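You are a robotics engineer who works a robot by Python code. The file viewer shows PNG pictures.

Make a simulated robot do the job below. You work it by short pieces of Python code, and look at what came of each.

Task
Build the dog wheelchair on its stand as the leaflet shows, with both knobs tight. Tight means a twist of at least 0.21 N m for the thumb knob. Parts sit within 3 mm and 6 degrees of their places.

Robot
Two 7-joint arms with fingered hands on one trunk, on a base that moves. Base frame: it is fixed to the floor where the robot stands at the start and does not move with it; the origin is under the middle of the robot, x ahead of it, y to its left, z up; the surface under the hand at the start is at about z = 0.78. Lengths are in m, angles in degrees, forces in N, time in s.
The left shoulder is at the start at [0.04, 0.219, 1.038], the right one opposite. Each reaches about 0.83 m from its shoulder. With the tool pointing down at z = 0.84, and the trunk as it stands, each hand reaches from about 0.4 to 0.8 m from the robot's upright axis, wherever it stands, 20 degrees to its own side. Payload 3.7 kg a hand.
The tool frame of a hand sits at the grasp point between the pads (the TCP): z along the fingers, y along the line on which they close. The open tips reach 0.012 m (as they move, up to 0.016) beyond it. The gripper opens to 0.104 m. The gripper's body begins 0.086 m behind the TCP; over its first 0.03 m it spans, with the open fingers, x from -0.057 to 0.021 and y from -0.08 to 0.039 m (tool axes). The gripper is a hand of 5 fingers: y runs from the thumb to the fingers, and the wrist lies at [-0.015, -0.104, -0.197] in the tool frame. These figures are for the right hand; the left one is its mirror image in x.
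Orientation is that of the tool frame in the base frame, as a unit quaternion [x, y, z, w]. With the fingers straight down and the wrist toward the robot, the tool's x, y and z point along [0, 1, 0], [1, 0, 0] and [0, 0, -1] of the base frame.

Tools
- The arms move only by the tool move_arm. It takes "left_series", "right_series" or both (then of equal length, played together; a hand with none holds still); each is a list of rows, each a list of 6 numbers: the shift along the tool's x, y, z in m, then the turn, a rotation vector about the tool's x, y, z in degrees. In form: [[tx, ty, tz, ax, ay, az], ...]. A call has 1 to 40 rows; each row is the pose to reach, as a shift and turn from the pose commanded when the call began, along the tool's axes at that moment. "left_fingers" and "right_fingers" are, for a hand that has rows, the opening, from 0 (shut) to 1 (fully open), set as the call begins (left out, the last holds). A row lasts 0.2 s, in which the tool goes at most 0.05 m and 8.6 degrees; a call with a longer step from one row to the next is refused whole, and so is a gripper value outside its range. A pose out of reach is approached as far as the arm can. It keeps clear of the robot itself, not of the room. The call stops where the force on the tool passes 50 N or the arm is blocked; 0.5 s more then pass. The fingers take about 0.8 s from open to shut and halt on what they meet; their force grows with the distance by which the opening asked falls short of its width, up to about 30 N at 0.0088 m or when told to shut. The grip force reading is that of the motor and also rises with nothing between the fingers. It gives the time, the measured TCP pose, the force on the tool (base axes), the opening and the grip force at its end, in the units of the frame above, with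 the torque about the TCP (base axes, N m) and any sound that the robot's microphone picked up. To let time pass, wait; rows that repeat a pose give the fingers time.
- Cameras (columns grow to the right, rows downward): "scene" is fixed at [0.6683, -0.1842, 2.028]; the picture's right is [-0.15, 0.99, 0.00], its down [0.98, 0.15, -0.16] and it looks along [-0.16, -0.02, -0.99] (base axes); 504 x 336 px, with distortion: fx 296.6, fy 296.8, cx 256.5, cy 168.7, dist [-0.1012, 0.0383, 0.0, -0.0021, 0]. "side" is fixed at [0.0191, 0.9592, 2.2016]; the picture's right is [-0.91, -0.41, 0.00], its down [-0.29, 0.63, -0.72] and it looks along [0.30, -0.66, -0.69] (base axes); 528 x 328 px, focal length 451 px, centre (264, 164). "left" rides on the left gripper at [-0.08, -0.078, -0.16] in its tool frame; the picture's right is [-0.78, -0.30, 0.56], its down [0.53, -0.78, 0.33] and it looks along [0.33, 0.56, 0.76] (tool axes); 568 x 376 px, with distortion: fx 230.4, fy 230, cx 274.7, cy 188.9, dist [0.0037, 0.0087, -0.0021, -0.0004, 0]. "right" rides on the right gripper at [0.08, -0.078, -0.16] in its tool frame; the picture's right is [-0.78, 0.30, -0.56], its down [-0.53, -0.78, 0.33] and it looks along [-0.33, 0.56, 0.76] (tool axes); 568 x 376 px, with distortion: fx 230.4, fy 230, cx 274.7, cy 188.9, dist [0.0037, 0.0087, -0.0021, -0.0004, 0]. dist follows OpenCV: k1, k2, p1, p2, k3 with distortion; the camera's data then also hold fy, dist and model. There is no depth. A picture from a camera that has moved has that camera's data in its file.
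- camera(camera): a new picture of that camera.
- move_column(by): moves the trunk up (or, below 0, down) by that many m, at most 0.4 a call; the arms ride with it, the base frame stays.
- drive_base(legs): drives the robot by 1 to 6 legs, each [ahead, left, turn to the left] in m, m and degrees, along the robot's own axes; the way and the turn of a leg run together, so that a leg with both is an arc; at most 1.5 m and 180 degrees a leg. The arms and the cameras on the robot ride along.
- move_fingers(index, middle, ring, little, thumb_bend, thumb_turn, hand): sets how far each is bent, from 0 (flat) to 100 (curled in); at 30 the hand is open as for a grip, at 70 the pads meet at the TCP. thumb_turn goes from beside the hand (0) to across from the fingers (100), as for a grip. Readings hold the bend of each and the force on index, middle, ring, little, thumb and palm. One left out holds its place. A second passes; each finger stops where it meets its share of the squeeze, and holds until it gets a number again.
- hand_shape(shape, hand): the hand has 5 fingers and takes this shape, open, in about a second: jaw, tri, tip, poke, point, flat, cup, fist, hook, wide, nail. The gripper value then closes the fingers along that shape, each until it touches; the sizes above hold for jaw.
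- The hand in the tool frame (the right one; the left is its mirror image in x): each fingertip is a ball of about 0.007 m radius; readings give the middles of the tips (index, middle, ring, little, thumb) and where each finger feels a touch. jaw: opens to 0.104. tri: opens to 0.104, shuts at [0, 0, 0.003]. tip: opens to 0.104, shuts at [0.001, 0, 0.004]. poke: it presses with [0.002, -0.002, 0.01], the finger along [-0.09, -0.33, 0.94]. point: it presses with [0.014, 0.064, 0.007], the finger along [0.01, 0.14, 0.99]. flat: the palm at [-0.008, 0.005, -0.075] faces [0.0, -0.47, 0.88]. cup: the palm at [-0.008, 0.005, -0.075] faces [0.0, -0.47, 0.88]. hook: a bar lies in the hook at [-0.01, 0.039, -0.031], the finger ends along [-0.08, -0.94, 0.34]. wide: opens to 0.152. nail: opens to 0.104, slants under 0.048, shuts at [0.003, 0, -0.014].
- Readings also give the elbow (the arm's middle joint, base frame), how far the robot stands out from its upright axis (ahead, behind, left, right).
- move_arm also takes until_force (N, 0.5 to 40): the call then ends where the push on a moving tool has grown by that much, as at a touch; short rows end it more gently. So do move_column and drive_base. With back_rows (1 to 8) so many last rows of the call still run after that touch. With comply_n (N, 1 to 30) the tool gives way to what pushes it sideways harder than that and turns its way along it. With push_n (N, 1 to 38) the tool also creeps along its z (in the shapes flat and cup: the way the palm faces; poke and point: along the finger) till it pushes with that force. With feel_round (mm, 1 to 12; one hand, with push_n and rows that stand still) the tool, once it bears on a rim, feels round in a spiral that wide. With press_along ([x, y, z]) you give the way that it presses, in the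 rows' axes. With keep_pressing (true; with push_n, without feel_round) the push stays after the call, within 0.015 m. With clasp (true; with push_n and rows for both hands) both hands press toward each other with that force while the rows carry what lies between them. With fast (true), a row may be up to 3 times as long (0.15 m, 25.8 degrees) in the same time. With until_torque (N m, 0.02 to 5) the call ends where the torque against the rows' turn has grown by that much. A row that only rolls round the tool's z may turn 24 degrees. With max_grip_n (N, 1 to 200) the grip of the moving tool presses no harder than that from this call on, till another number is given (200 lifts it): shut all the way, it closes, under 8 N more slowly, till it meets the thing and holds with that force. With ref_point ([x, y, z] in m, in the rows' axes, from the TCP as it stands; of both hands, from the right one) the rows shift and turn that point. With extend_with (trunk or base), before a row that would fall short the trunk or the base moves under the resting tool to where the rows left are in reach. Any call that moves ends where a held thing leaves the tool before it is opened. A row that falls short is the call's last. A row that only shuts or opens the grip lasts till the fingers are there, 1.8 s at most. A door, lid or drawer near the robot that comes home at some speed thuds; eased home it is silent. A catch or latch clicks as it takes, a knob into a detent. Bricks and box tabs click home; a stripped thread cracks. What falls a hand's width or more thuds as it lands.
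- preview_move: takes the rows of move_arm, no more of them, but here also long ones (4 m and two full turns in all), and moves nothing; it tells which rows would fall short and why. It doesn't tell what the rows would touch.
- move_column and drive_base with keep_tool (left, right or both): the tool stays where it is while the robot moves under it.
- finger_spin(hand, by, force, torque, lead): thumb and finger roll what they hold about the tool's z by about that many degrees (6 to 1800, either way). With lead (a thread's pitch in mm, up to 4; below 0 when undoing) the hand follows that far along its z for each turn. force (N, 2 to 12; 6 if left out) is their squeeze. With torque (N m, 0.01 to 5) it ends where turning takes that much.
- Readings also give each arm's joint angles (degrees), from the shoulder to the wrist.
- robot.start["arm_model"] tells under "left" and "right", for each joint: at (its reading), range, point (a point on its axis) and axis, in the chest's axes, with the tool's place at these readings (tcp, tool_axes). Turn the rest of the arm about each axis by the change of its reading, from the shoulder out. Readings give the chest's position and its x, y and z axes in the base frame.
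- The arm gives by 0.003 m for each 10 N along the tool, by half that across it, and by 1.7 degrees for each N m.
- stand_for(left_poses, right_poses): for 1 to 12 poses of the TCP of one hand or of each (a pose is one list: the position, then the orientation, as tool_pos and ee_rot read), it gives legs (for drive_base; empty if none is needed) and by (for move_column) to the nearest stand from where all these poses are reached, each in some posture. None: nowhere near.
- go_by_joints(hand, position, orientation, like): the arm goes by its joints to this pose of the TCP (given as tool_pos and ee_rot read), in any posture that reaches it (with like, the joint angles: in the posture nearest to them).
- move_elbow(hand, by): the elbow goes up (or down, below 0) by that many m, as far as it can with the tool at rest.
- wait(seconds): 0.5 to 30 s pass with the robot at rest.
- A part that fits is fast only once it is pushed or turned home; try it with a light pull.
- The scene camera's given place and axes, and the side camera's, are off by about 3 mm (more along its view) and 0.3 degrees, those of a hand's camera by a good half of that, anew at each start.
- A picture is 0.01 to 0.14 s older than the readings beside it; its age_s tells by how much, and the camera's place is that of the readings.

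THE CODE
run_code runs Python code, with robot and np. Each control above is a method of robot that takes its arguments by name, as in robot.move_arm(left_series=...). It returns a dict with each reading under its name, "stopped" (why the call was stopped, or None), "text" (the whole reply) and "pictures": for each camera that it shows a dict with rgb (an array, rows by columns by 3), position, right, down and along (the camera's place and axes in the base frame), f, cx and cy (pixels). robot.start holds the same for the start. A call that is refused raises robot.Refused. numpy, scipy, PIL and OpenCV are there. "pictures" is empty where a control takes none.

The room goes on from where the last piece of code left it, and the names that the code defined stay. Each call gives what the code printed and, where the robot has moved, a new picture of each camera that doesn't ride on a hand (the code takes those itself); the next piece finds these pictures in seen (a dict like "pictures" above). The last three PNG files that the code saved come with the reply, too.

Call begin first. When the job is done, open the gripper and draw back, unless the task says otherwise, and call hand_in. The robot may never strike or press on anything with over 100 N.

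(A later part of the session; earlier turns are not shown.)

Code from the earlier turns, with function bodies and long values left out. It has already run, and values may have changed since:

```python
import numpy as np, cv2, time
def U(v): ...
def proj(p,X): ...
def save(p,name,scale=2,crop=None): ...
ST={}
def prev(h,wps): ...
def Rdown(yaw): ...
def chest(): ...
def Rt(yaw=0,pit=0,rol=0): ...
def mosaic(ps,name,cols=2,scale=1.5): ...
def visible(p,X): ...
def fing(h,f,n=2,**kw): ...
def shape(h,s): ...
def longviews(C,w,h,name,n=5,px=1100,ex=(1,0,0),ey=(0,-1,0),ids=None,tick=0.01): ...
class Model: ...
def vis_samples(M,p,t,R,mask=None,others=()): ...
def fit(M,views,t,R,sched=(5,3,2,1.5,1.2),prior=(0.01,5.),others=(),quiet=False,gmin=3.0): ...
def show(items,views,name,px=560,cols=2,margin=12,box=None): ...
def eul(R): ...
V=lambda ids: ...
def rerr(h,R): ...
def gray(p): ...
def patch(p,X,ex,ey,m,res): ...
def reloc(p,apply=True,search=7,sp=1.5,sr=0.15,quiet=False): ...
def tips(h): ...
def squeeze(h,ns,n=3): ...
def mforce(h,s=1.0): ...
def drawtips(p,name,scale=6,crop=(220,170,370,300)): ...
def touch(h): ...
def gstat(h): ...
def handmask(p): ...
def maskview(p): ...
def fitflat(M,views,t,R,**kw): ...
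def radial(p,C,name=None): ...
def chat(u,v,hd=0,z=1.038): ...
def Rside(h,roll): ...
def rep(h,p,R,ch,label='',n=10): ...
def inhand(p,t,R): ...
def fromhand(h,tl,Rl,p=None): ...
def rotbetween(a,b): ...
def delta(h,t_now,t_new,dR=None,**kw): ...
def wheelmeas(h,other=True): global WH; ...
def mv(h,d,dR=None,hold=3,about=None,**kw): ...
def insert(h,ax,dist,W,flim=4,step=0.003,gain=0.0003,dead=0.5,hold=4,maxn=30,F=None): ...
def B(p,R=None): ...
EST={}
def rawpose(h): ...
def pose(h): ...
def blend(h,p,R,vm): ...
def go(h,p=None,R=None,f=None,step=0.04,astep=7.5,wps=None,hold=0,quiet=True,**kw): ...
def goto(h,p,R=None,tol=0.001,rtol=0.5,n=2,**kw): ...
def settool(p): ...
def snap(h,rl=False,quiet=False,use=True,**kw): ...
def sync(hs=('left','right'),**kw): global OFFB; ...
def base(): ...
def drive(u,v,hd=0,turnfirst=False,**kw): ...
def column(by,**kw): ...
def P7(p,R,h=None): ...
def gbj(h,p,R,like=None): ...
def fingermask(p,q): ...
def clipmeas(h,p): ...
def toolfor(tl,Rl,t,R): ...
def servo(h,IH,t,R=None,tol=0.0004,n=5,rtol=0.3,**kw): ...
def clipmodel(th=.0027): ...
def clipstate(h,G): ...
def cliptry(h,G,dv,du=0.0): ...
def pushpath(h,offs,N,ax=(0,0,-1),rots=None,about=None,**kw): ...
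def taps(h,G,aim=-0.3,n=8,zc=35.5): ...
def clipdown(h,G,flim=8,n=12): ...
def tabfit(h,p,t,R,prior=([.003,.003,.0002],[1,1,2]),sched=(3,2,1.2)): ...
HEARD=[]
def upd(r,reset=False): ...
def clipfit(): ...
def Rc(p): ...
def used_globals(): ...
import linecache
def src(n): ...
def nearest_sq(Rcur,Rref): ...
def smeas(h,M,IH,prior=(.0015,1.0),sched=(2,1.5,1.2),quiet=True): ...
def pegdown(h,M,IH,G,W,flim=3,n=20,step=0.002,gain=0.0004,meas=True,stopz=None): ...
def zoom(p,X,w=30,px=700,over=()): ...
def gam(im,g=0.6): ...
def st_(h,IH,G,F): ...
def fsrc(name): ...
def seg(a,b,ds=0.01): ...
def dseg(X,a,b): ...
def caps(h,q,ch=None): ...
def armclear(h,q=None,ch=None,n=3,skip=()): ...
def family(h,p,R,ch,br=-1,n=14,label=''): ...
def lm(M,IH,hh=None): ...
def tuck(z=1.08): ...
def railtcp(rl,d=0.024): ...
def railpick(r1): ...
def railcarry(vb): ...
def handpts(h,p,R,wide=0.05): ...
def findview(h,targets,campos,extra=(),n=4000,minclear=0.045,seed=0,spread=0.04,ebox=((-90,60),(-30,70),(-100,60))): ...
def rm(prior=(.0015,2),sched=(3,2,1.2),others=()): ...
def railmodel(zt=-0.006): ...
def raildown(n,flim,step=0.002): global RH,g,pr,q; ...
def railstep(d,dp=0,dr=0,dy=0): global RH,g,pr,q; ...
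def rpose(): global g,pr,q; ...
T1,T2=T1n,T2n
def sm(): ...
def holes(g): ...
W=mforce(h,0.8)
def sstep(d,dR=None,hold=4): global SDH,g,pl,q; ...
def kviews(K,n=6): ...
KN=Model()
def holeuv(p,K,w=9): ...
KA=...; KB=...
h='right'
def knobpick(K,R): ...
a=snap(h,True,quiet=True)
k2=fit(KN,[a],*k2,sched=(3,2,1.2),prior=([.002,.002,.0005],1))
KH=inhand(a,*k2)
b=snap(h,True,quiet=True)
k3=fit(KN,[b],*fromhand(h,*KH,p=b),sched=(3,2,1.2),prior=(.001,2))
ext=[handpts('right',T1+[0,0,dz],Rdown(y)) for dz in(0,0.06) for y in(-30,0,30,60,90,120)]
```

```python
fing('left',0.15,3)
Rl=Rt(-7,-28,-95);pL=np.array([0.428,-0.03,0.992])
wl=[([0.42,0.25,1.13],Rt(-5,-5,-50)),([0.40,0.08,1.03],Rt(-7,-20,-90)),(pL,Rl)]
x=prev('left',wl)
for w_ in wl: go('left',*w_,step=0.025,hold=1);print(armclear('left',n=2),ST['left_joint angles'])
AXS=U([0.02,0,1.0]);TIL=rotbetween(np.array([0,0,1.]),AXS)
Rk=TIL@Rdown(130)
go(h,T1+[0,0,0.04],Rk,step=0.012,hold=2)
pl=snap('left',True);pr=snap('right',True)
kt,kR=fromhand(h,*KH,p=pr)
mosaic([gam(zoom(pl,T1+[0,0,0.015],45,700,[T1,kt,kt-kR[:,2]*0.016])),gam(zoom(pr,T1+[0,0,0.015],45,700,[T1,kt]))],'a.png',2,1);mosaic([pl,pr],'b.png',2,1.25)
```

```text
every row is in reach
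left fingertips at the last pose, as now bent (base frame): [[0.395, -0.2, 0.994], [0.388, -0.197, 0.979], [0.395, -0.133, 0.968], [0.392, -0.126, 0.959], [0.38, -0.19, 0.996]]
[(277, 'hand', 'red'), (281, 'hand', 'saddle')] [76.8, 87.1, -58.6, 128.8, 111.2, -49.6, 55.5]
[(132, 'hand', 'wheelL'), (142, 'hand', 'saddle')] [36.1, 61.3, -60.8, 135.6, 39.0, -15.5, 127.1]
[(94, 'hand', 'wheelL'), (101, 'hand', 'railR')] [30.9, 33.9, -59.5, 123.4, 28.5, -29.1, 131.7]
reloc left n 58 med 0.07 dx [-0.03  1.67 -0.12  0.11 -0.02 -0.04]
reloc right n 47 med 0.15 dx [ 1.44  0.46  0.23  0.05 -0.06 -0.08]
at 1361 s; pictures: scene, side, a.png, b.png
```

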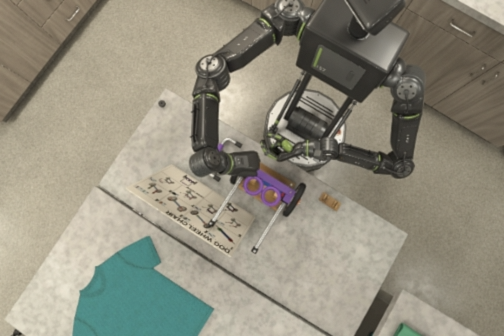

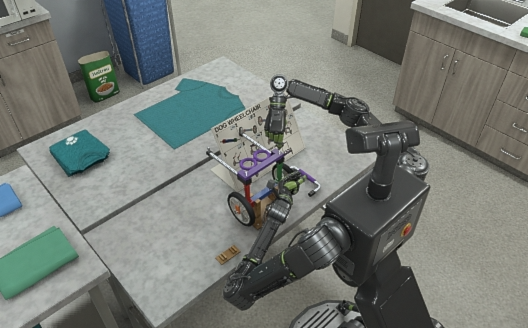

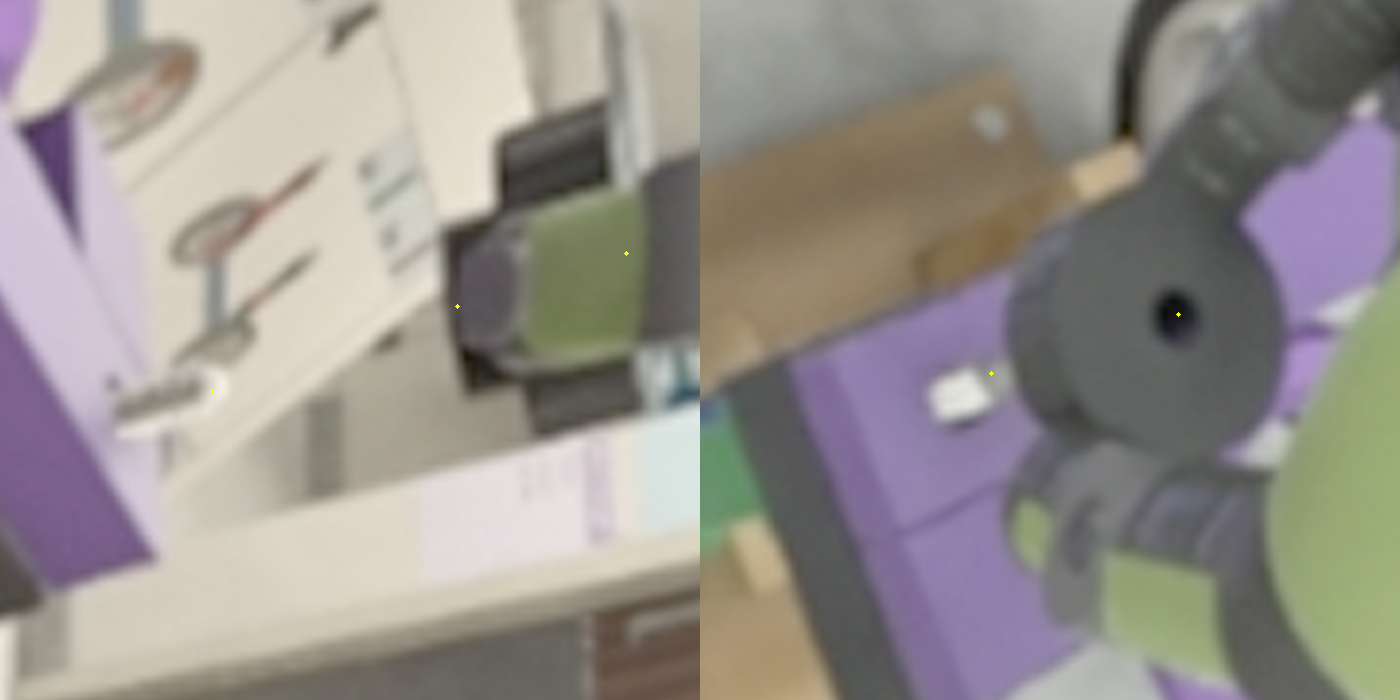

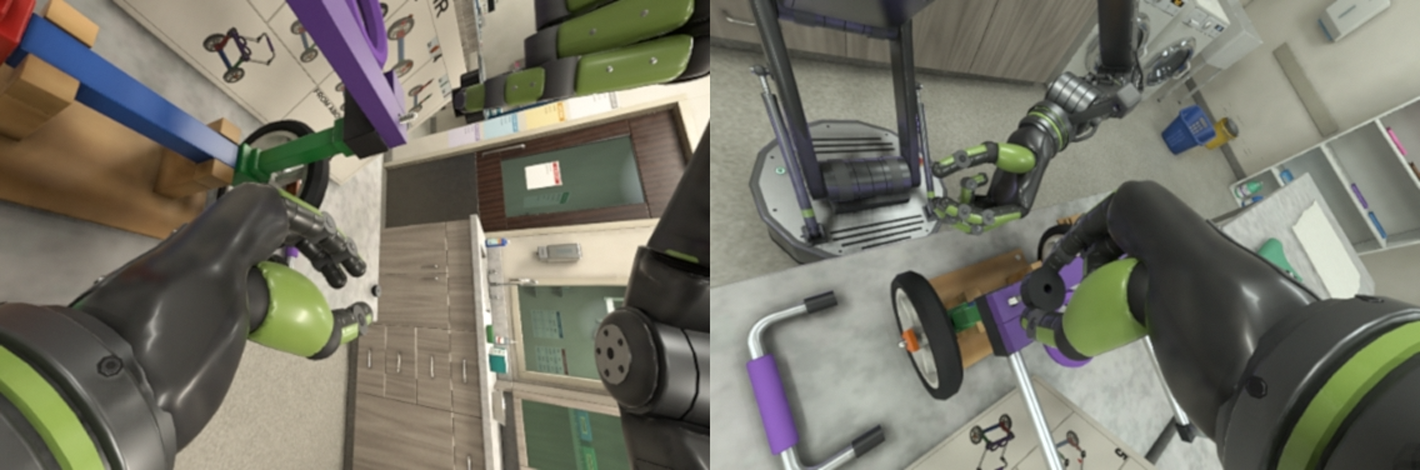

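```python
fsrc('Model') 
L=[l for k in linecache.cache if k.startswith('code') for l in linecache.cache[k][2]]
i=[j for j,l in enumerate(L) if l.startswith('class Model')][-1];print(''.join(L[i:i+45]))
```

```text
None
class Model:
    def __init__(s): s.boxes=[];s.cyls=[];s.P=[];s.T=[];s.sil=[]
    def line(s,a,b,ds=0.003,m=0.0012):
        a=np.array(a,float);b=np.array(b,float);L=np.linalg.norm(b-a)
        if L<2.5*m: return
        for t in np.linspace(m,L-m,max(2,int(L/ds))): s.P.append(a+(b-a)*t/L);s.T.append((b-a)/L)
    def rect(s,c,e1,e2):
        c,e1,e2=[np.array(x,float) for x in(c,e1,e2)];k=[c+e1+e2,c+e1-e2,c-e1-e2,c-e1+e2]
        for i in range(4): s.line(k[i],k[(i+1)%4],0.002)
    def circle(s,c,ax,r,n=None):
        ax=U(ax);a=U(np.cross(ax,[.3,.5,.8]));b=np.cross(ax,a);n=n or max(16,int(2*np.pi*r/0.004))
        for t in np.arange(n)*2*np.pi/n: s.P.append(np.array(c)+r*(a*np.cos(t)+b*np.sin(t)));s.T.append(b*np.cos(t)-a*np.sin(t))
    def box(s,lo,hi,edges=True):
        lo=np.array(lo,float);hi=np.array(hi,float);s.boxes.append((lo,hi))
        if edges:
            for k in range(3):
                i,j=(k+1)%3,(k+2)%3
                for x in(lo[i],hi[i]):
                    for y in(lo[j],hi[j]):
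                        a=np.zeros(3);a[i]=x;a[j]=y;b=a.copy();a[k]=lo[k];b[k]=hi[k];s.line(a,b)
    def cyl(s,a,b,r,rims=(),sil=True,solid=True):
        a=np.array(a,float);b=np.array(b,float)
        if solid: s.cyls.append((a,b,r))
        if sil: s.sil.append((a,b,r))
        for k in rims: s.circle((a,b)[k],b-a,r)
    def samples(s,c):
        P=list(s.P);T=list(s.T)
        for a,b,r in s.sil:
            L=np.linalg.norm(b-a);ax=(b-a)/L;d=c-a;d=d-ax*(d@ax);D=np.linalg.norm(d)
            if D<r*1.2: continue
            d/=D;e=np.cross(ax,d);ca=r/D
            for sg in(1,-1):
                for t in np.linspace(.0015,L-.0015,max(2,int(L/0.004))): P.append(a+ax*t+r*(d*ca+sg*e*np.sqrt(1-ca*ca)));T.append(ax)
        P=np.array(P);T=np.array(T);return P,T
    def occl(s,P,c,eps=0.0003):
        D=c-P;Ln=np.linalg.norm(D,axis=1);D=D/Ln[:,None];occ=np.zeros(len(P),bool)
        for lo,hi in s.boxes:
            with np.errstate(all='ignore'):
                t1=(lo+eps-P)/D;t2=(hi-eps-P)/D
            tn=np.minimum(t1,t2).max(1);tf=np.maximum(t1,t2).min(1);occ|=(tf>np.maximum(tn,0))&(tn<Ln)
        for a,b,r in s.cyls:
            L=np.linalg.norm(b-a);ax=(b-a)/L;o=P-a;oz=o@ax;dz=D@ax;op=o-oz[:,None]*ax;dp=D-dz[:,None]*ax
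            A=(dp*dp).sum(1)+1e-12;B=(op*dp).sum(1);C=(op*op).sum(1)-(r-eps)**2;q=B*B-A*C;sq=np.sqrt(np.maximum(q,0))
            with np.errstate(all='ignore'):
                z1=(eps-oz)/dz;z2=(L-eps-oz)/dz
at 1361 s; pictures: none, as the robot has not moved
```

```python
KNOB=Model();KNOB.cyl([0,0,-0.010],[0,0,0],.015,rims=(0,1));KNOB.cyl([0,0,-0.016],[0,0,-0.010],.0075,rims=(0,));KNOB.circle([0,0,0],[0,0,1],.00275,10)
for z_ in(-0.003,-0.005,-0.007): pass
STUD=Model();STUD.cyl([0,0,-0.0105],[0,0,0],.0025,rims=(1,))
def tipmask(p,q,r=0.0078):
    m=np.ones((376,568),np.uint8) if p is q else p['mask'].copy();tp,tR=q['tool']
    for t in q['tips'][[0,4]]:
        X=tp+tR@t
        if (X-p['position'])@U(tp-p['position'])>np.linalg.norm(tp-p['position'])+0.003: continue
        for k in range(7):
            Y=X-tR[:,2]*0.004*(k-0.5)+tR[:,1]*np.sign(t[1])*0.002*k;d=(Y-p['position'])@p['along']
            uv=proj(p,Y)[0];cv2.circle(m,(int(round(uv[0])),int(round(uv[1]))),int(r*230/d)+1,0,-1)
    o=dict(p);o['mask']=m;return o
def km(prior=(.001,1.5),sched=(3,2,1.2),quiet=True):
    pr=snap('right',True,quiet=True);pl=snap('left',True,quiet=True);a,b=tipmask(pr,pr),tipmask(pl,pr)
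    k=fit(KNOB,[a,b],*fromhand('right',*KH,p=pr),sched=sched,prior=prior,quiet=quiet);return k,a,b
k,pa,pb=km(prior=(.0015,3),quiet=False);print(inhand(pa,*k)[0]*1e3,k[1][:,2])
su=fit(STUD,[pa,pb],T1,TIL,sched=(3,2,1.2),prior=(.0015,0.3),others=[(KNOB,*k)]);print(su[0]-T1)
show([(KNOB,*k),(STUD,*su)],[pb,pa],'a.png',px=700,box=(T1+[0,0,0.018],0.075))
```

```text
fit n 81 med 0.24 inl 0.78 t [ 0.5509 -0.0276  1.0779] d [ 0.   -0.46 -0.28  0.17  0.5  -0.01] sd [0.11 0.12 0.08 0.53 0.53 3.  ]
[-0.348  -0.759  -1.1343] [ 0.0238 -0.0027  0.9997]
fit n 35 med 0.38 inl 0.63 t [ 0.5507 -0.0262  1.0357] d [ 1.46  1.05 -0.49  0.03  0.01 -0.  ] sd [0.18 0.25 0.18 0.3  0.3  0.3 ]
[ 0.0015  0.001  -0.0005]
at 1361 s; pictures: a.png
```

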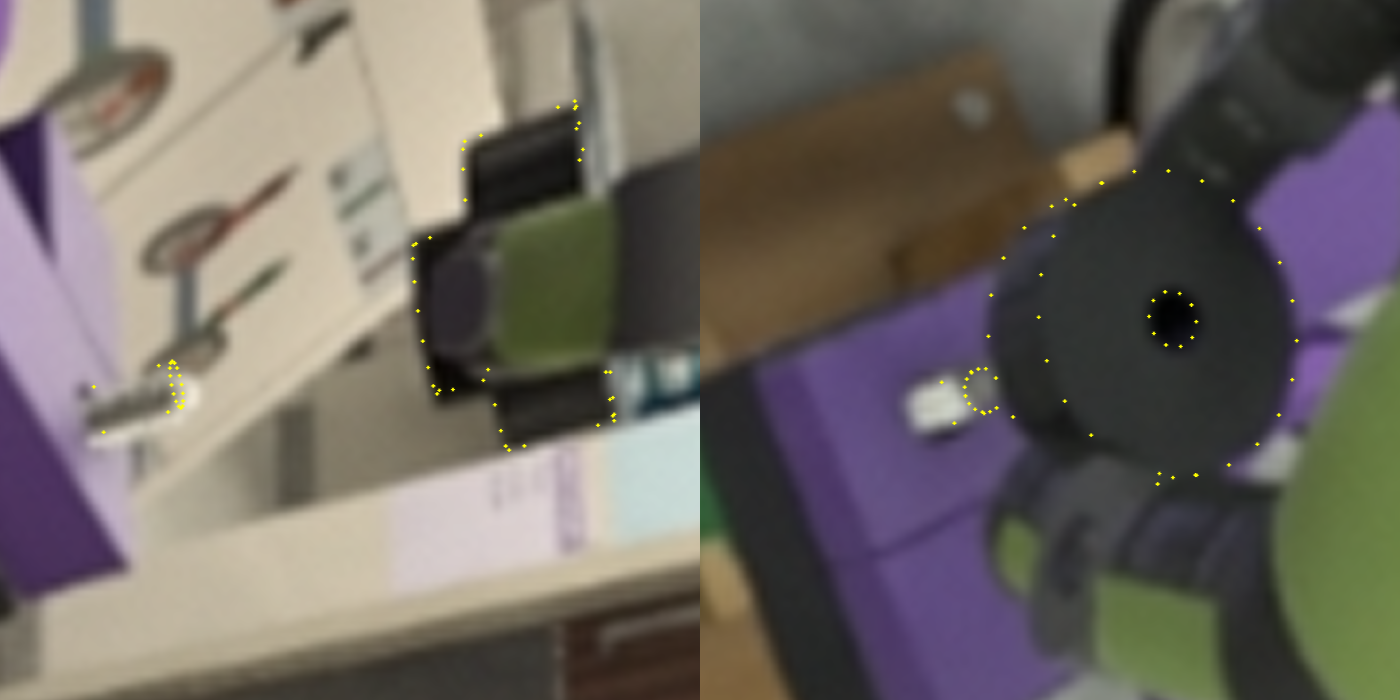

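```python
KH=inhand(pa,*k);n0=len(HEARD)
TS=T1+[0.0005,0,0]
def kb(k): return k[0]-k[1][:,2]*0.016
def kstep(d,dR=None,hold=4,upd_=True):
    global k,pa,pb,KH
    F=mv(h,d,dR,hold=hold,about=kb(k),astep=2)-W
    k,pa,pb=km()
    if upd_: KH=inhand(pa,*k)
    print('  ',((kb(k)-TS)*1e3).round(1),(k[1][:2,2]*57.3).round(1),F.round(1));return F
W=mforce(h,0.6)
F=kstep(TS+[0,0,0.004]-kb(k),rotbetween(k[1][:,2],AXS),hold=2)
for i in range(6):
    e=kb(k)-TS
    if np.linalg.norm(e[:2])<0.0004 and e[2]<0.0025: break
    F=kstep(-e*[0.65,0.65,0]+[0,0,np.clip(0.0015-e[2],-0.0015,0.001)],hold=2)
for i in range(8):
    e=kb(k)-TS
    F=kstep(-e*[0.4,0.4,0]+[0,0,-0.001])
    if F[2]>1.2 or len(HEARD)>n0: break
show([(KNOB,*k)],[pb,pa],'a.png',px=700,box=(T1+[0,0,0.005],0.06))
```

```text
[-0.4  1.8  5.5] [ 2.4 -0.2] [-0.1 -0.4  0.5]
   [1.2 1.3 4.1] [ 1.1 -2. ] [ 0.1 -0.4  0.4]
   [-0.1 -0.9  2.6] [ 1.4 -0.8] [ 0.3 -0.5 -0.2]
   [-1.2 -0.9  1.1] [ 1.  -1.6] [ 0.2 -0.4  0. ]
   [-0.5  0.4  2.1] [ 1.1 -0.6] [ 0.  -0.5 -0.1]
   [-0.3  0.   0.7] [ 2.  -0.8] [ 0.2 -0.5  0.8]
   [ 0.6  0.9 -0.5] [ 2.4 -0.4] [ 0.  -0.2 -0. ]
   [ 0.2 -0.1 -1.6] [ 2.2 -0.7] [ 0.4 -0.7  0.2]
   [ 0.3  0.1 -2.1] [ 0.6 -0. ] [ 0.1 -0.4  0. ]
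   [ 0.1  0.5 -3.2] [0.2 0.3] [-0.2 -0.2 -0.1]
   [ 0.3 -0.2 -4.2] [-0.6 -0.1] [ 0.5 -0.2 -0.1]
   [-0.1  0.3 -6.3] [0.2 0.1] [ 0.1 -0.8 -1.2]
   [-0.5  0.1 -6.4] [0.8 0.1] [-0.   0.6  1.4]
at 1374 s; pictures: scene, side, a.png
```

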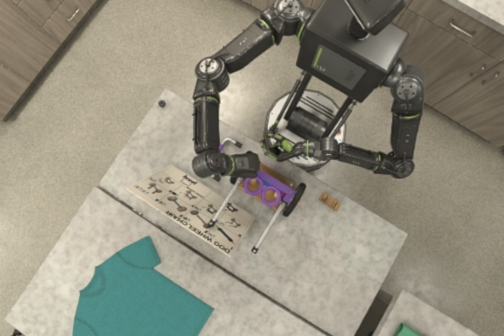

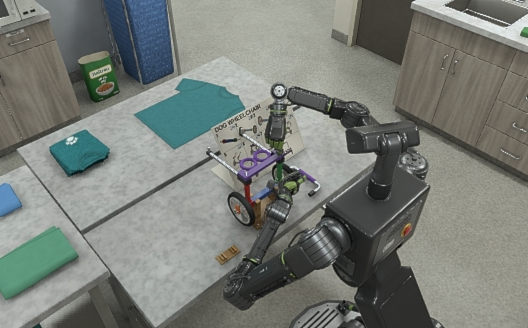

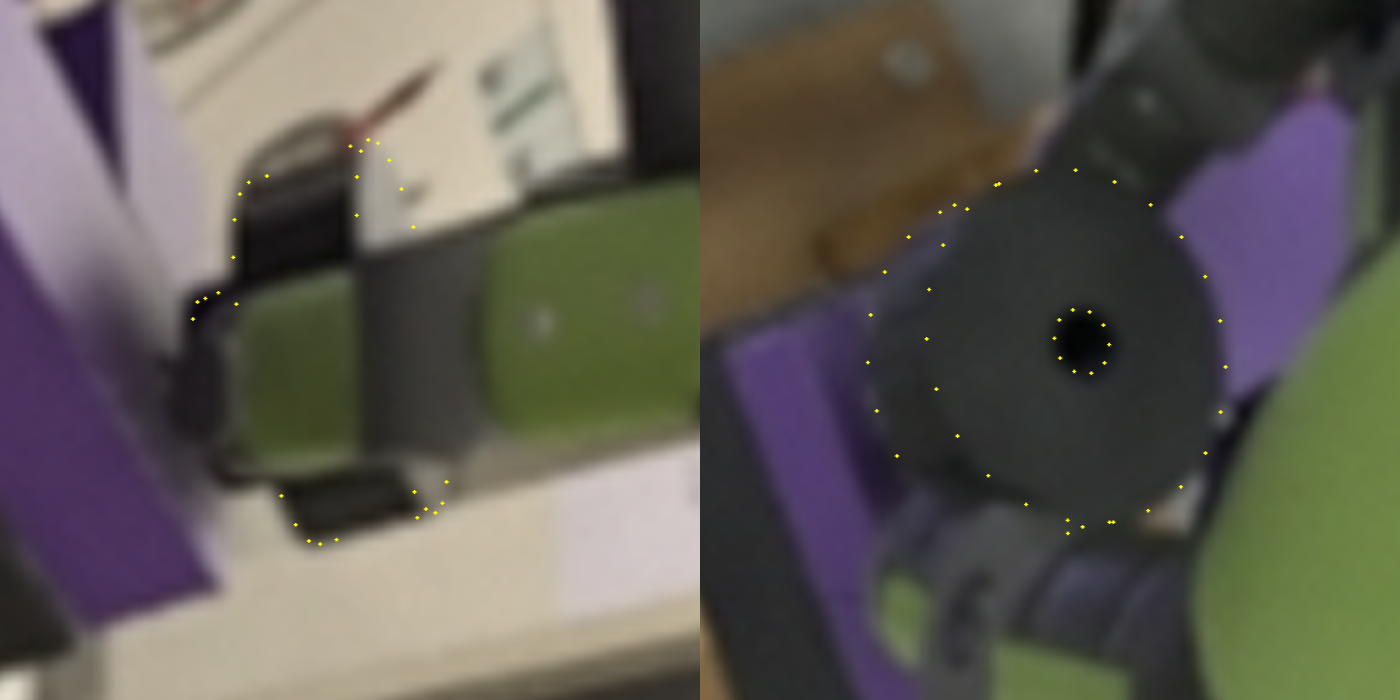

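```python
def spin(by,**kw):
    r=robot.finger_spin(hand=h,by=by,**kw);EST[h][2]+=100;upd(r)
    print({k_:v for k_,v in r.items() if k_ not in('pictures','text') and not k_.startswith(('left','right','chest','robot','trunk','stands'))})
    return r
KS=k
def kfree(prior=(.002,1.0)):
    global KS,pa,pb
    pr=snap('right',True,quiet=True);pl=snap('left',True,quiet=True);pa,pb=tipmask(pr,pr),tipmask(pl,pr)
    KS=fit(KNOB,[pa,pb],*KS,sched=(3,2,1.2),prior=prior,quiet=True)
    print('knob',((kb(KS)-TS)*1e3).round(1),(KS[1][:2,2]*57.3).round(1),'in hand',(inhand(pa,*KS)[0]*1e3).round(1));return KS
r=spin(180,force=5,torque=0.08,lead=0.8)
print(r['text'][:900])
gstat(h);kfree()
show([(KNOB,*KS)],[pb,pa],'a.png',px=700,box=(T1+[0,0,0.0],0.06))
```

```text
**  fingers rolled : 181.0
   **  strokes : 6
{'stopped': None, 't': 1387.0, 'fingers rolled': 181.0, 'strokes': 6}
t: 1387.0
left_tool_pos: [0.3861, -0.1917, 0.9917]
left_ee_rot: [-0.479, -0.482, 0.7, -0.217]
left_force: [0.5, 0.1, 1.1]
left_moment: [0.01, -0.02, -0.02]
left_finger_gap: 0.0153
left_grip_force: 0.1
left_shape: tri
left_bend: [64.0, 64.0, 95.0, 96.0, 64.0, 100.0]
left_finger forces: [0.0, 0.0, 0.1, 0.0, 0.0, 0.1]
left_fingertips: [[-0.009, 0.0155, 0.0042], [0.0092, 0.0152, 0.0045], [0.0254, -0.0072, -0.0561], [0.0363, -0.0079, -0.0632], [0.0, -0.0155, 0.0026]]
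left_joint angles: [31.3, 34.2, -60.2, 123.2, 28.1, -28.7, 132.5]
left_elbow: [0.3874, 0.3179, 0.9521]
right_tool_pos: [0.4964, -0.2363, 1.0434]
right_ee_rot: [-0.151, 0.989, 0.005, -0.009]
right_force: [-0.7, -0.4, 1.1]
right_moment: [0.0, 0.01, -0.02]
right_finger_gap: 0.0233
right_grip_force: 0.1
right_shape: tip
right_bend: [58.0, 96.0, 98.0, 99.0, 65.0, 100.0]
right_finger forces: [0.0, 0.0, 0.1, 0.0, 0.0, 0.0]
right_fingert
right t 1387.0 z 1.0438 gap 0.0233 ff [0.0, 0.0, 0.1, 0.0, 0.0] tips [[8, 20, 5], [-9, -3, -52], [-9, -22, 5]] touch None F [-0.5 -0.6  1.1] M [-0.    0.01 -0.02] 
knob [ 0.5  0.1 -6.9] [0.9 0.1] in hand [-1.5 -0.1 -1.9]
at 1387 s; pictures: scene, side, a.png
```

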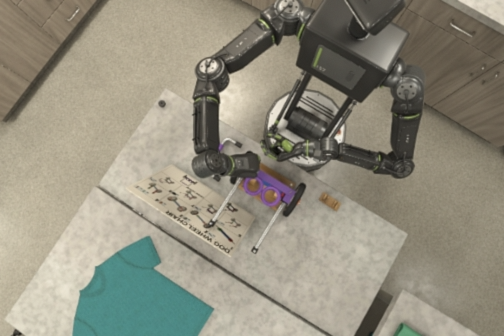

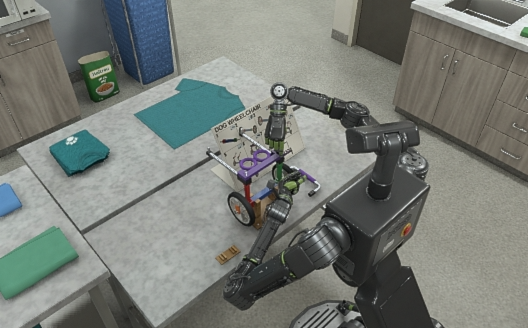

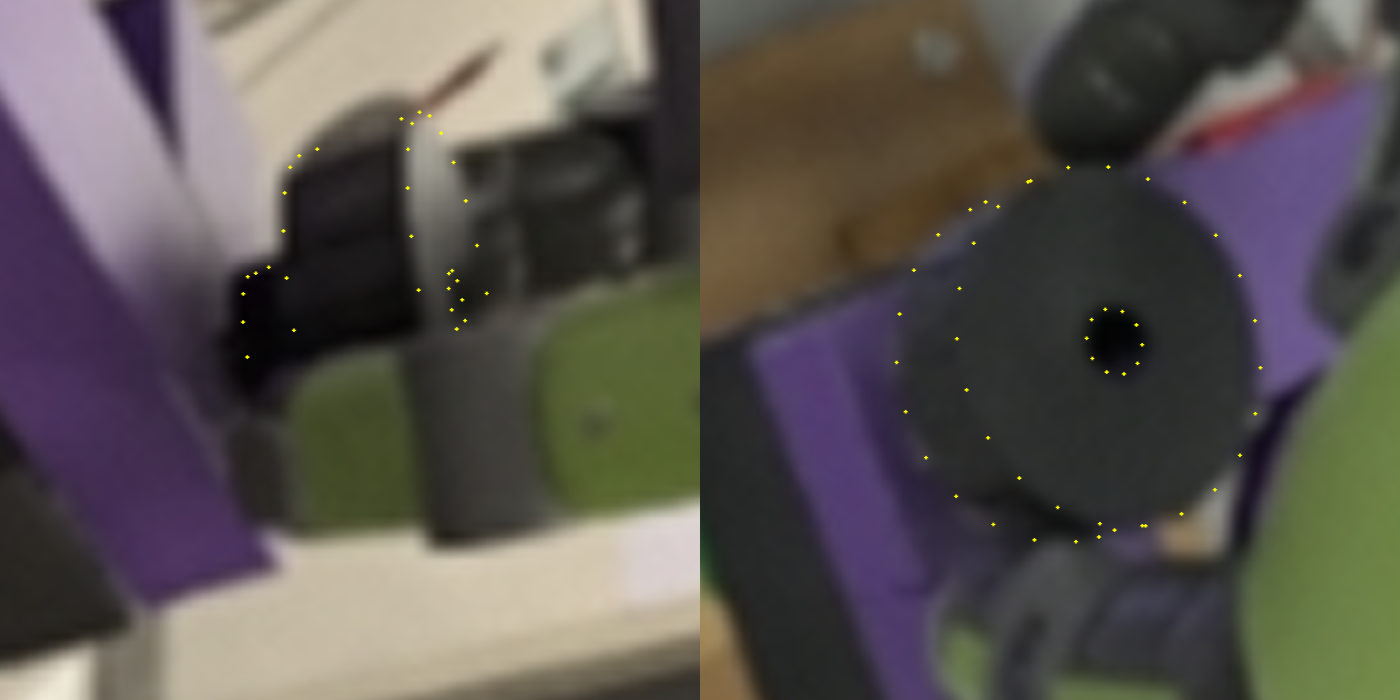

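```python
def recentre(z=-0.0009):
    kfree();ih=inhand(pa,*KS)[0];d=pa['tool'][1]@(ih-[-0.0003,-0.0006,z])
    if np.linalg.norm(d)>0.0006: mv(h,d*0.8,hold=2);kfree()
fing(h,0.36,2);recentre()
r=spin(720,force=5,torque=0.08,lead=0.8)
gstat(h);kfree();print(HEARD[n0:])
show([(KNOB,*KS)],[pb,pa],'a.png',px=700,box=(T1+[0,0,0.0],0.06))
```

```text
knob [ 0.4 -0.  -6.9] [1.1 0.4] in hand [-1.5 -0.1 -1.8]
knob [ 0.3 -0.  -7. ] [1.  0.5] in hand [-1.1 -0.7 -1.9]
   **  fingers rolled : 720.0
   **  strokes : 18
{'stopped': None, 't': 1426.8, 'fingers rolled': 720.0, 'strokes': 18}
right t 1426.8 z 1.0423 gap 0.0301 ff [0.0, 0.1, 0.0, 0.0, 0.1] tips [[9, 22, 4], [-9, -3, -48], [-10, -23, 2]] touch None F [ 0.9  0.1 -0.8] M [-0.    0.01 -0.01] 
knob [ 0.3 -1.9 -7.3] [1.4 1.5] in hand [ 0.4 -2.1 -2.9]
[]
at 1427 s; pictures: scene, side, a.png
```

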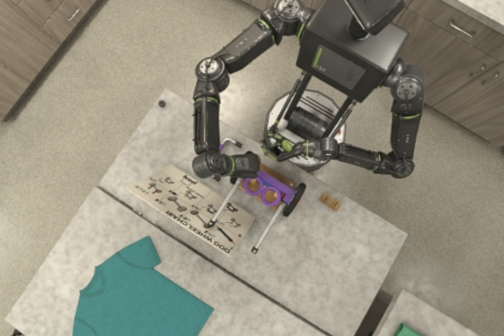

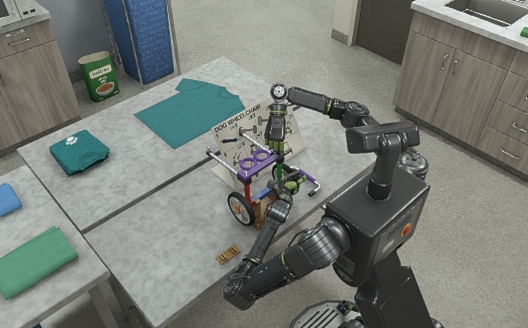

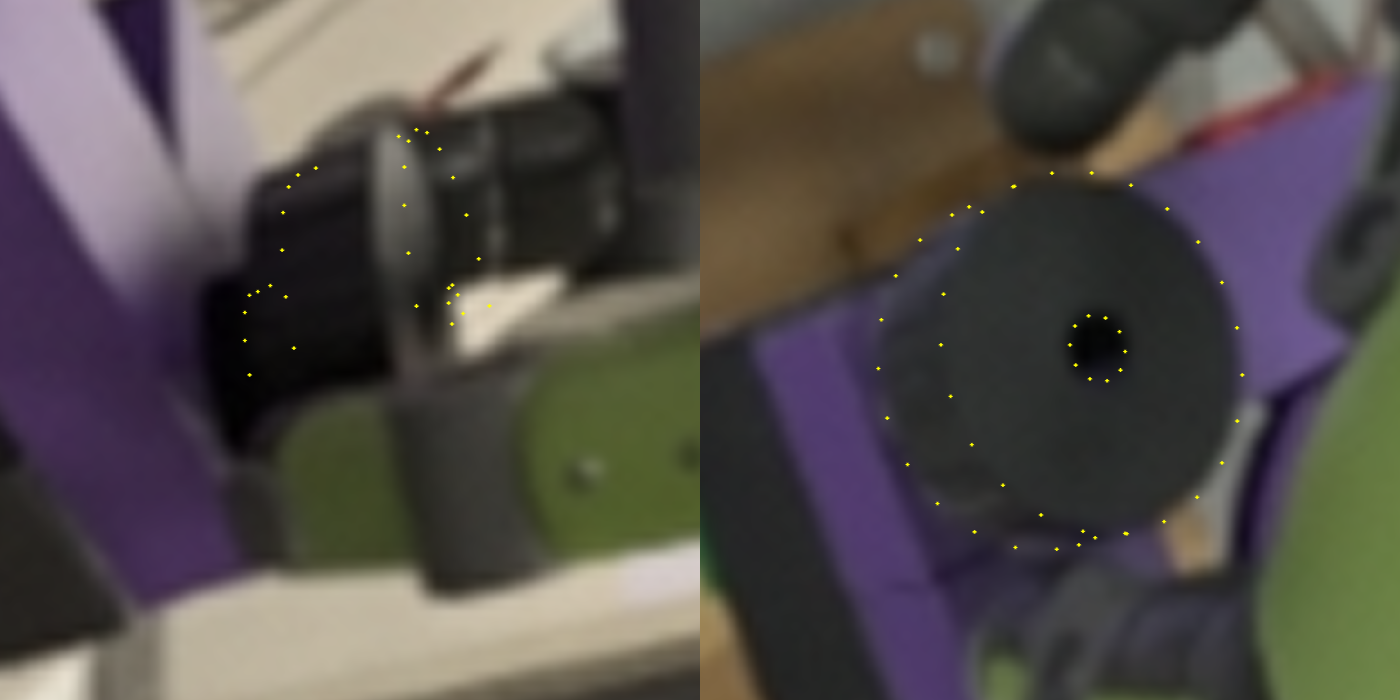

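```python
KS=(TS+[0.0003,0,0]+AXS*(0.016-0.010),TIL);kfree(prior=(.001,0.7))
show([(KNOB,*KS)],[pb,pa],'a.png',px=700,box=(T1+[0,0,0.0],0.06))
mosaic([gam(zoom(pb,T1-[0,0,0.005],22,700),0.45)],'b.png',1,1)
```

```text
knob [ 0.3  0.2 -9.8] [1.1 0. ] in hand [-0.7 -0.9 -0.4]
at 1427 s; pictures: a.png, b.png
```

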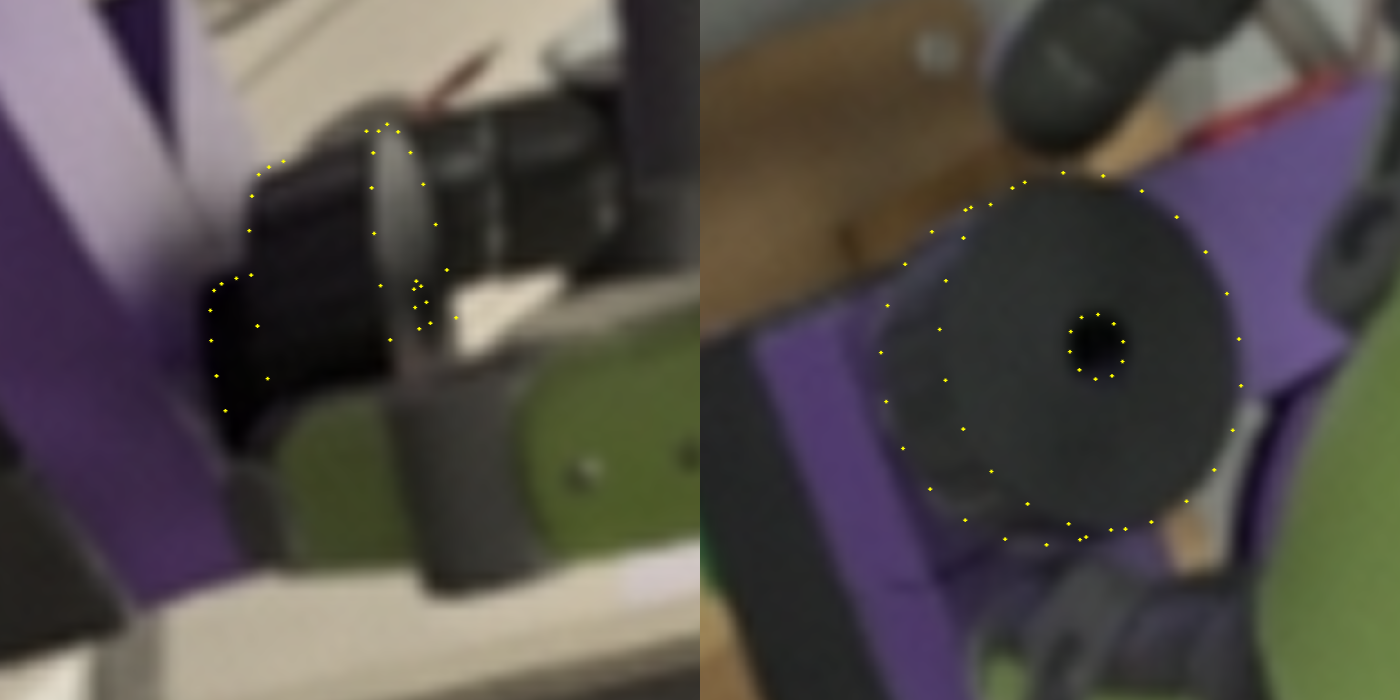

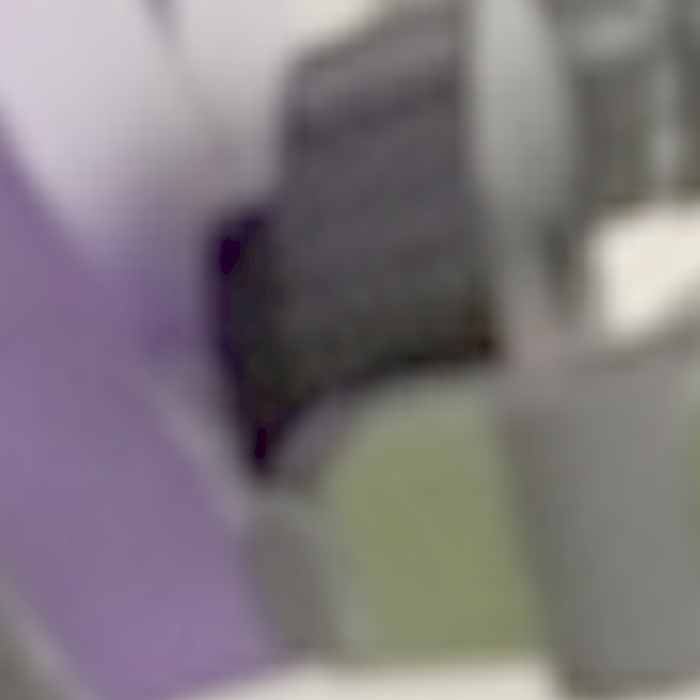

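```python
for n in ['spin','km','kb','kstep','kfree','recentre','knobpick','go','mv','delta','fing','squeeze','gstat','smeas','zoom','show','snap','drive']:
    try:
        print('-----',n); print(fsrc(n))
    except Exception as e:
        print(n,e)
print(pose('right'),pose('left'),base(),chest())
```

```text
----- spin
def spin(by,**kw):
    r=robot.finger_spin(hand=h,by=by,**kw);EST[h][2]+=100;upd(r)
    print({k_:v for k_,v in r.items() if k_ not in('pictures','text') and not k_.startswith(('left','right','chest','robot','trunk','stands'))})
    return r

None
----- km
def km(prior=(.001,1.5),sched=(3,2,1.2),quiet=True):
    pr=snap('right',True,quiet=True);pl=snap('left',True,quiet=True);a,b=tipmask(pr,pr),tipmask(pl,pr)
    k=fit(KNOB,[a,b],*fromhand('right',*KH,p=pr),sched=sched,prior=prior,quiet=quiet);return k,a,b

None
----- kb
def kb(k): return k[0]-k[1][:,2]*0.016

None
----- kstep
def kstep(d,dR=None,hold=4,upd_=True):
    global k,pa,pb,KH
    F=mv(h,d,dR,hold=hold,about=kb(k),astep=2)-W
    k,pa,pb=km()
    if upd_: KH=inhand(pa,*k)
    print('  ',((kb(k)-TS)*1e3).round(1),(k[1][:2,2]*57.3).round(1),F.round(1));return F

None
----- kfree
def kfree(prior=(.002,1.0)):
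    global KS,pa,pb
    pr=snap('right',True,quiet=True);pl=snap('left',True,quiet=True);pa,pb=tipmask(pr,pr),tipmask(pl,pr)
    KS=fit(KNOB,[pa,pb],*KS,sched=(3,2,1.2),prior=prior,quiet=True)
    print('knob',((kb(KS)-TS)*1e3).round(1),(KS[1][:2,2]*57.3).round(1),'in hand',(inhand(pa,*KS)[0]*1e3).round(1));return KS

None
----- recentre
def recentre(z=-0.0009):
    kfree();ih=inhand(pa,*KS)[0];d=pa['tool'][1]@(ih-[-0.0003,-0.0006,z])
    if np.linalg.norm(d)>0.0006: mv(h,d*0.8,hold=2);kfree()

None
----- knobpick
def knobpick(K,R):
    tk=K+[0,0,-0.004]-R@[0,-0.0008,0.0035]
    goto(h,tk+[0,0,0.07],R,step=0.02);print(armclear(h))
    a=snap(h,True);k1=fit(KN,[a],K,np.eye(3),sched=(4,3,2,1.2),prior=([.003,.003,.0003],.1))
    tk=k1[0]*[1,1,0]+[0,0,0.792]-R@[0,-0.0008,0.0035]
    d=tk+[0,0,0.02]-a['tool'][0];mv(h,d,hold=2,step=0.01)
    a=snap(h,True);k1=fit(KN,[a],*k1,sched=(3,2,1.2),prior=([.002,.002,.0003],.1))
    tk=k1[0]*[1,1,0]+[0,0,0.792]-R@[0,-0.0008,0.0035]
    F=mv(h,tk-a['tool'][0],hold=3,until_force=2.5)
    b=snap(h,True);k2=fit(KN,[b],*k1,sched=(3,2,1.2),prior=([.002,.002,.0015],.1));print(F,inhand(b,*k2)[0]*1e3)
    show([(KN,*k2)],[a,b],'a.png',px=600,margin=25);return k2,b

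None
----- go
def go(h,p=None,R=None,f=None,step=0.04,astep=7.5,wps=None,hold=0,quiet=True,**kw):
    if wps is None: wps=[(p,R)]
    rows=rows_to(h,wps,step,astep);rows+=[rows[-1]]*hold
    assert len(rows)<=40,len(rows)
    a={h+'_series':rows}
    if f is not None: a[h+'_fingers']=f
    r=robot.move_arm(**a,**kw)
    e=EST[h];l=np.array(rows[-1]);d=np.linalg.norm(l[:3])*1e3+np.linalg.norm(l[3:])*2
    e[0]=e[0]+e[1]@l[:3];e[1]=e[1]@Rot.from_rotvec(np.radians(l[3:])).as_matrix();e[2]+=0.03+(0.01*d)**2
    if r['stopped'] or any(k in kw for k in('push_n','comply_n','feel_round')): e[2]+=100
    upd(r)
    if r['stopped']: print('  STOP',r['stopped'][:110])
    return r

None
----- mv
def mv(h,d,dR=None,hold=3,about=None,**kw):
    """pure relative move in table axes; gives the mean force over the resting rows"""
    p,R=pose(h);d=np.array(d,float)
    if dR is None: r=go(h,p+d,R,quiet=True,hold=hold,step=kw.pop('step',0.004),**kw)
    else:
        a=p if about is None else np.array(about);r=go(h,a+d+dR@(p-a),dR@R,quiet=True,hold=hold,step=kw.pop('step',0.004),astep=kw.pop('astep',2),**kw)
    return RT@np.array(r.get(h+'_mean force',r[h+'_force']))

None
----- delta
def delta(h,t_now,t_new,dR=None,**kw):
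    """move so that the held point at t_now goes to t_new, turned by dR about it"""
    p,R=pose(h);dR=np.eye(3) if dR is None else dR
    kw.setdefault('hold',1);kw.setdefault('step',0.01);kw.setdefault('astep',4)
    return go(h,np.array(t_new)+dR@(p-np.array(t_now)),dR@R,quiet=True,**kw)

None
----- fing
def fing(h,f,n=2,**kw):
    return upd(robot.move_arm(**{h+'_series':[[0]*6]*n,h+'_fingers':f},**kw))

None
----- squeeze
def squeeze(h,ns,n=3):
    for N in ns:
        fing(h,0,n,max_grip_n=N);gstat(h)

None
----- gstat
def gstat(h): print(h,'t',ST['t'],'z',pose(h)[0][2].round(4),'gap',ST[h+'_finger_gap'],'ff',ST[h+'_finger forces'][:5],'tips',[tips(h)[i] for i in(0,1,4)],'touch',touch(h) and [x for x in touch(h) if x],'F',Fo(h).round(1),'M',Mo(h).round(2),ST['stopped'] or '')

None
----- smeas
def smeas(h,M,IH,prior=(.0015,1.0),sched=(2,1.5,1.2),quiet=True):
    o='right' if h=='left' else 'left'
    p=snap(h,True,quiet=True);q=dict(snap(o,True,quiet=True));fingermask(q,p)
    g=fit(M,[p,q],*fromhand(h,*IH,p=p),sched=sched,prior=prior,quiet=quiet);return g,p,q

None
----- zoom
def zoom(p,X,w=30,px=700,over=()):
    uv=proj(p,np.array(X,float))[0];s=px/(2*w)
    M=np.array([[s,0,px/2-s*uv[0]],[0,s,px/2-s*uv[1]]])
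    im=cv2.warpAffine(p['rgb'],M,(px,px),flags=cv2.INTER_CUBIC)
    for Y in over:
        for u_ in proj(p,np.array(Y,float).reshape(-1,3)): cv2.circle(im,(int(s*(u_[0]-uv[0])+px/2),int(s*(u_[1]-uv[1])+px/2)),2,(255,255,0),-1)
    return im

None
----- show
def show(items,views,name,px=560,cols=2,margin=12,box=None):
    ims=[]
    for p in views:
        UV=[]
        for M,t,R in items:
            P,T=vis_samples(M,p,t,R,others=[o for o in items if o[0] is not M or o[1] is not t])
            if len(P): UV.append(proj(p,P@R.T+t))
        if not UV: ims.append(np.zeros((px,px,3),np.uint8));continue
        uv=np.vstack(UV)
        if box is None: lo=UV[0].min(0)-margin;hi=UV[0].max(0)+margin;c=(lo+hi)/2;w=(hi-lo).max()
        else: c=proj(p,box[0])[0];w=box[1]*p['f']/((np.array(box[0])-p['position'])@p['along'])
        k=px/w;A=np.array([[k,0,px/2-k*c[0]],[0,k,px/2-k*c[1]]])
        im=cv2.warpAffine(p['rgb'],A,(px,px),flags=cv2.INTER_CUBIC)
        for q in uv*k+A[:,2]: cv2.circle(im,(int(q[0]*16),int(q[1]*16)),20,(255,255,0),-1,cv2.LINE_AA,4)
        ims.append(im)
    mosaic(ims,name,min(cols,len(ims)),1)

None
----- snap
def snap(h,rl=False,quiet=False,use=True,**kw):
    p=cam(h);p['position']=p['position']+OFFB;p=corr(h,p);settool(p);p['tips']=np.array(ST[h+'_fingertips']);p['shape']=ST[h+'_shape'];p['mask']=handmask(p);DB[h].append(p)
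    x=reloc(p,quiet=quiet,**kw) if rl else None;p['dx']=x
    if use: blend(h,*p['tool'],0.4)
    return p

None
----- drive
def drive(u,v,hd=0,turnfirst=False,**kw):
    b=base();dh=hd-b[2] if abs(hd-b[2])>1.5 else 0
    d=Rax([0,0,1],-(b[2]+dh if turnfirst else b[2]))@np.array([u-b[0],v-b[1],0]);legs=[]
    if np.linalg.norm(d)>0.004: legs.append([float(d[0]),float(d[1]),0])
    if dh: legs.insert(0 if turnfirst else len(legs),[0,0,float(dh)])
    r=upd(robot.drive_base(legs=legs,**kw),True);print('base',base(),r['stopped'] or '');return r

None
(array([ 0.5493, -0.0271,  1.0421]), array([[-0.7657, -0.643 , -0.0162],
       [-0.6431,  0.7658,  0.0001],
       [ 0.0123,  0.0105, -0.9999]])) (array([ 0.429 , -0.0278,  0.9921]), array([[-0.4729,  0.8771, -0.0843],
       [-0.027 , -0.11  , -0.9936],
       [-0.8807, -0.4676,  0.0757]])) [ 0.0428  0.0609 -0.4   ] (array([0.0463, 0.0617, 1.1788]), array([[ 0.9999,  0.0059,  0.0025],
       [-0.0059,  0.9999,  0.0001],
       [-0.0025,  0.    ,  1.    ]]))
at 1427 s; pictures: none, as the robot has not moved
```

```python
print(h, ST['right_shape'], ST['right_finger_gap'])
kfree()
mosaic([gam(zoom(pa,KS[0],70)),gam(zoom(pb,KS[0],60))],'a.png',2,1)
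save(pb['rgb'],'b.png') if False else None
```

```text
right tip 0.0301
knob [ 0.3  0.2 -9.7] [1.2 0. ] in hand [-0.6 -0.9 -0.5]
at 1427 s; pictures: a.png
```

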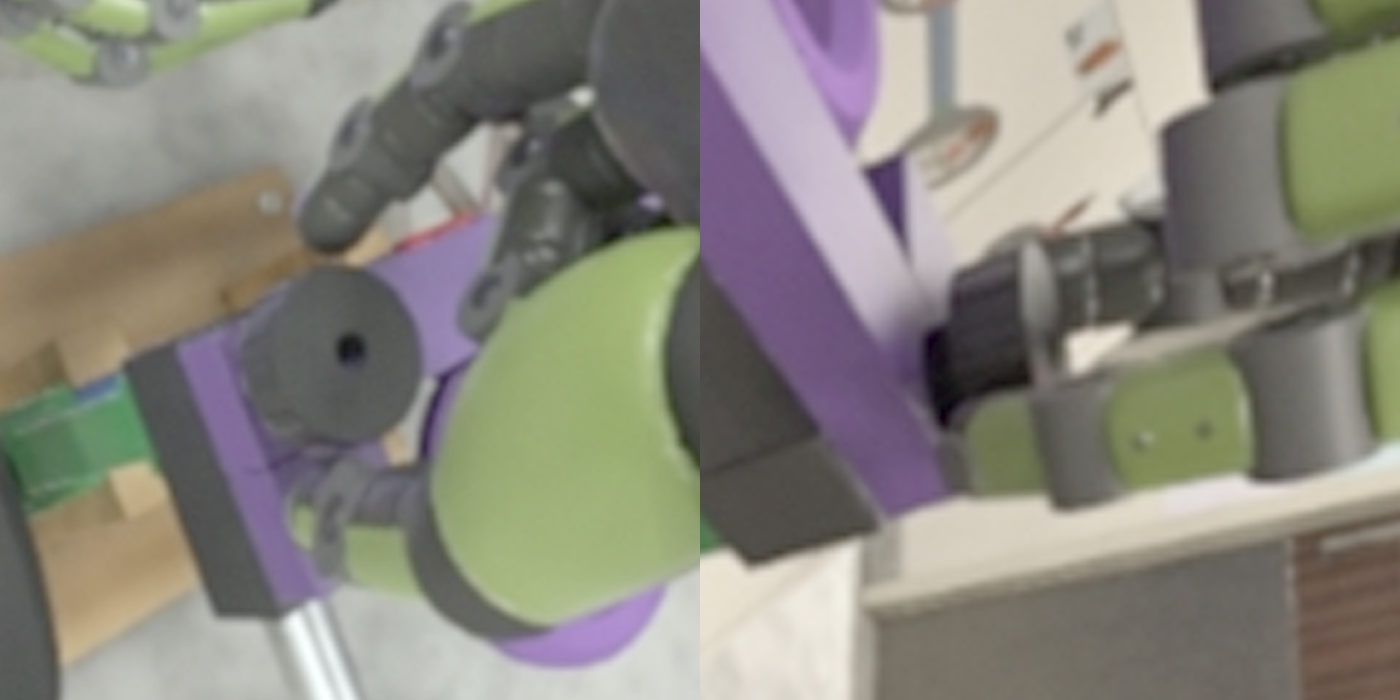

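```python
r=spin(330,force=6,torque=0.08,lead=1.5)
print(r['text'][:900])
kfree();gstat(h);print(HEARD[-3:])
```

```text
**  fingers rolled : 161.0
   **  strokes : 4
{'stopped': 'the twist at the wrist rose to the torque asked for', 't': 1437.9, 'fingers rolled': 161.0, 'strokes': 4}
t: 1437.9
left_tool_pos: [0.3862, -0.1917, 0.9917]
left_ee_rot: [-0.479, -0.482, 0.7, -0.217]
left_force: [-0.5, 0.1, 0.3]
left_mean force: [-0.09, -0.06, 0.13]
left_moment: [0.01, 0.01, -0.02]
left_finger_gap: 0.0153
left_grip_force: 0.1
left_shape: tri
left_bend: [64.0, 64.0, 95.0, 96.0, 64.0, 100.0]
left_finger forces: [0.1, 0.0, 0.0, 0.1, 0.0, 0.1]
left_fingertips: [[-0.009, 0.0155, 0.0042], [0.0092, 0.0152, 0.0045], [0.0254, -0.0072, -0.0561], [0.0363, -0.0079, -0.0632], [0.0, -0.0155, 0.0026]]
left_joint angles: [31.3, 34.2, -60.2, 123.2, 28.1, -28.7, 132.5]
left_elbow: [0.3874, 0.3179, 0.9521]
right_tool_pos: [0.4971, -0.2371, 1.0419]
right_ee_rot: [-0.151, 0.989, 0.005, -0.009]
right_force: [0.2, -0.4, 0.4]
right_mean force: [-0.16, -1.13, 0.14]
right_moment: [0.05, 0.0, 0.03]
right_finger_gap: 0.0352
right_grip_force: 0.1
right_shape: tip
right_bend: [55.0, 96.0, 98.0, 99.0, 58.
knob [ 1.5 -2.2 -9.3] [ 1.2 -0.2] in hand [-0.1 -3.3 -0.8]
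right t 1437.9 z 1.0422 gap 0.0352 ff [0.0, 0.0, 0.0, 0.0, 0.0] tips [[0, 26, 4], [-8, -2, -51], [2, -23, 3]] touch None F [ 0.3 -0.3  0.4] M [0.05 0.02 0.03] the twist at the wrist rose to the torque asked for
[(981.7, 'snap'), (1182.3, 'pop'), (1206.4, 'snap')]
at 1438 s; pictures: scene, side
```

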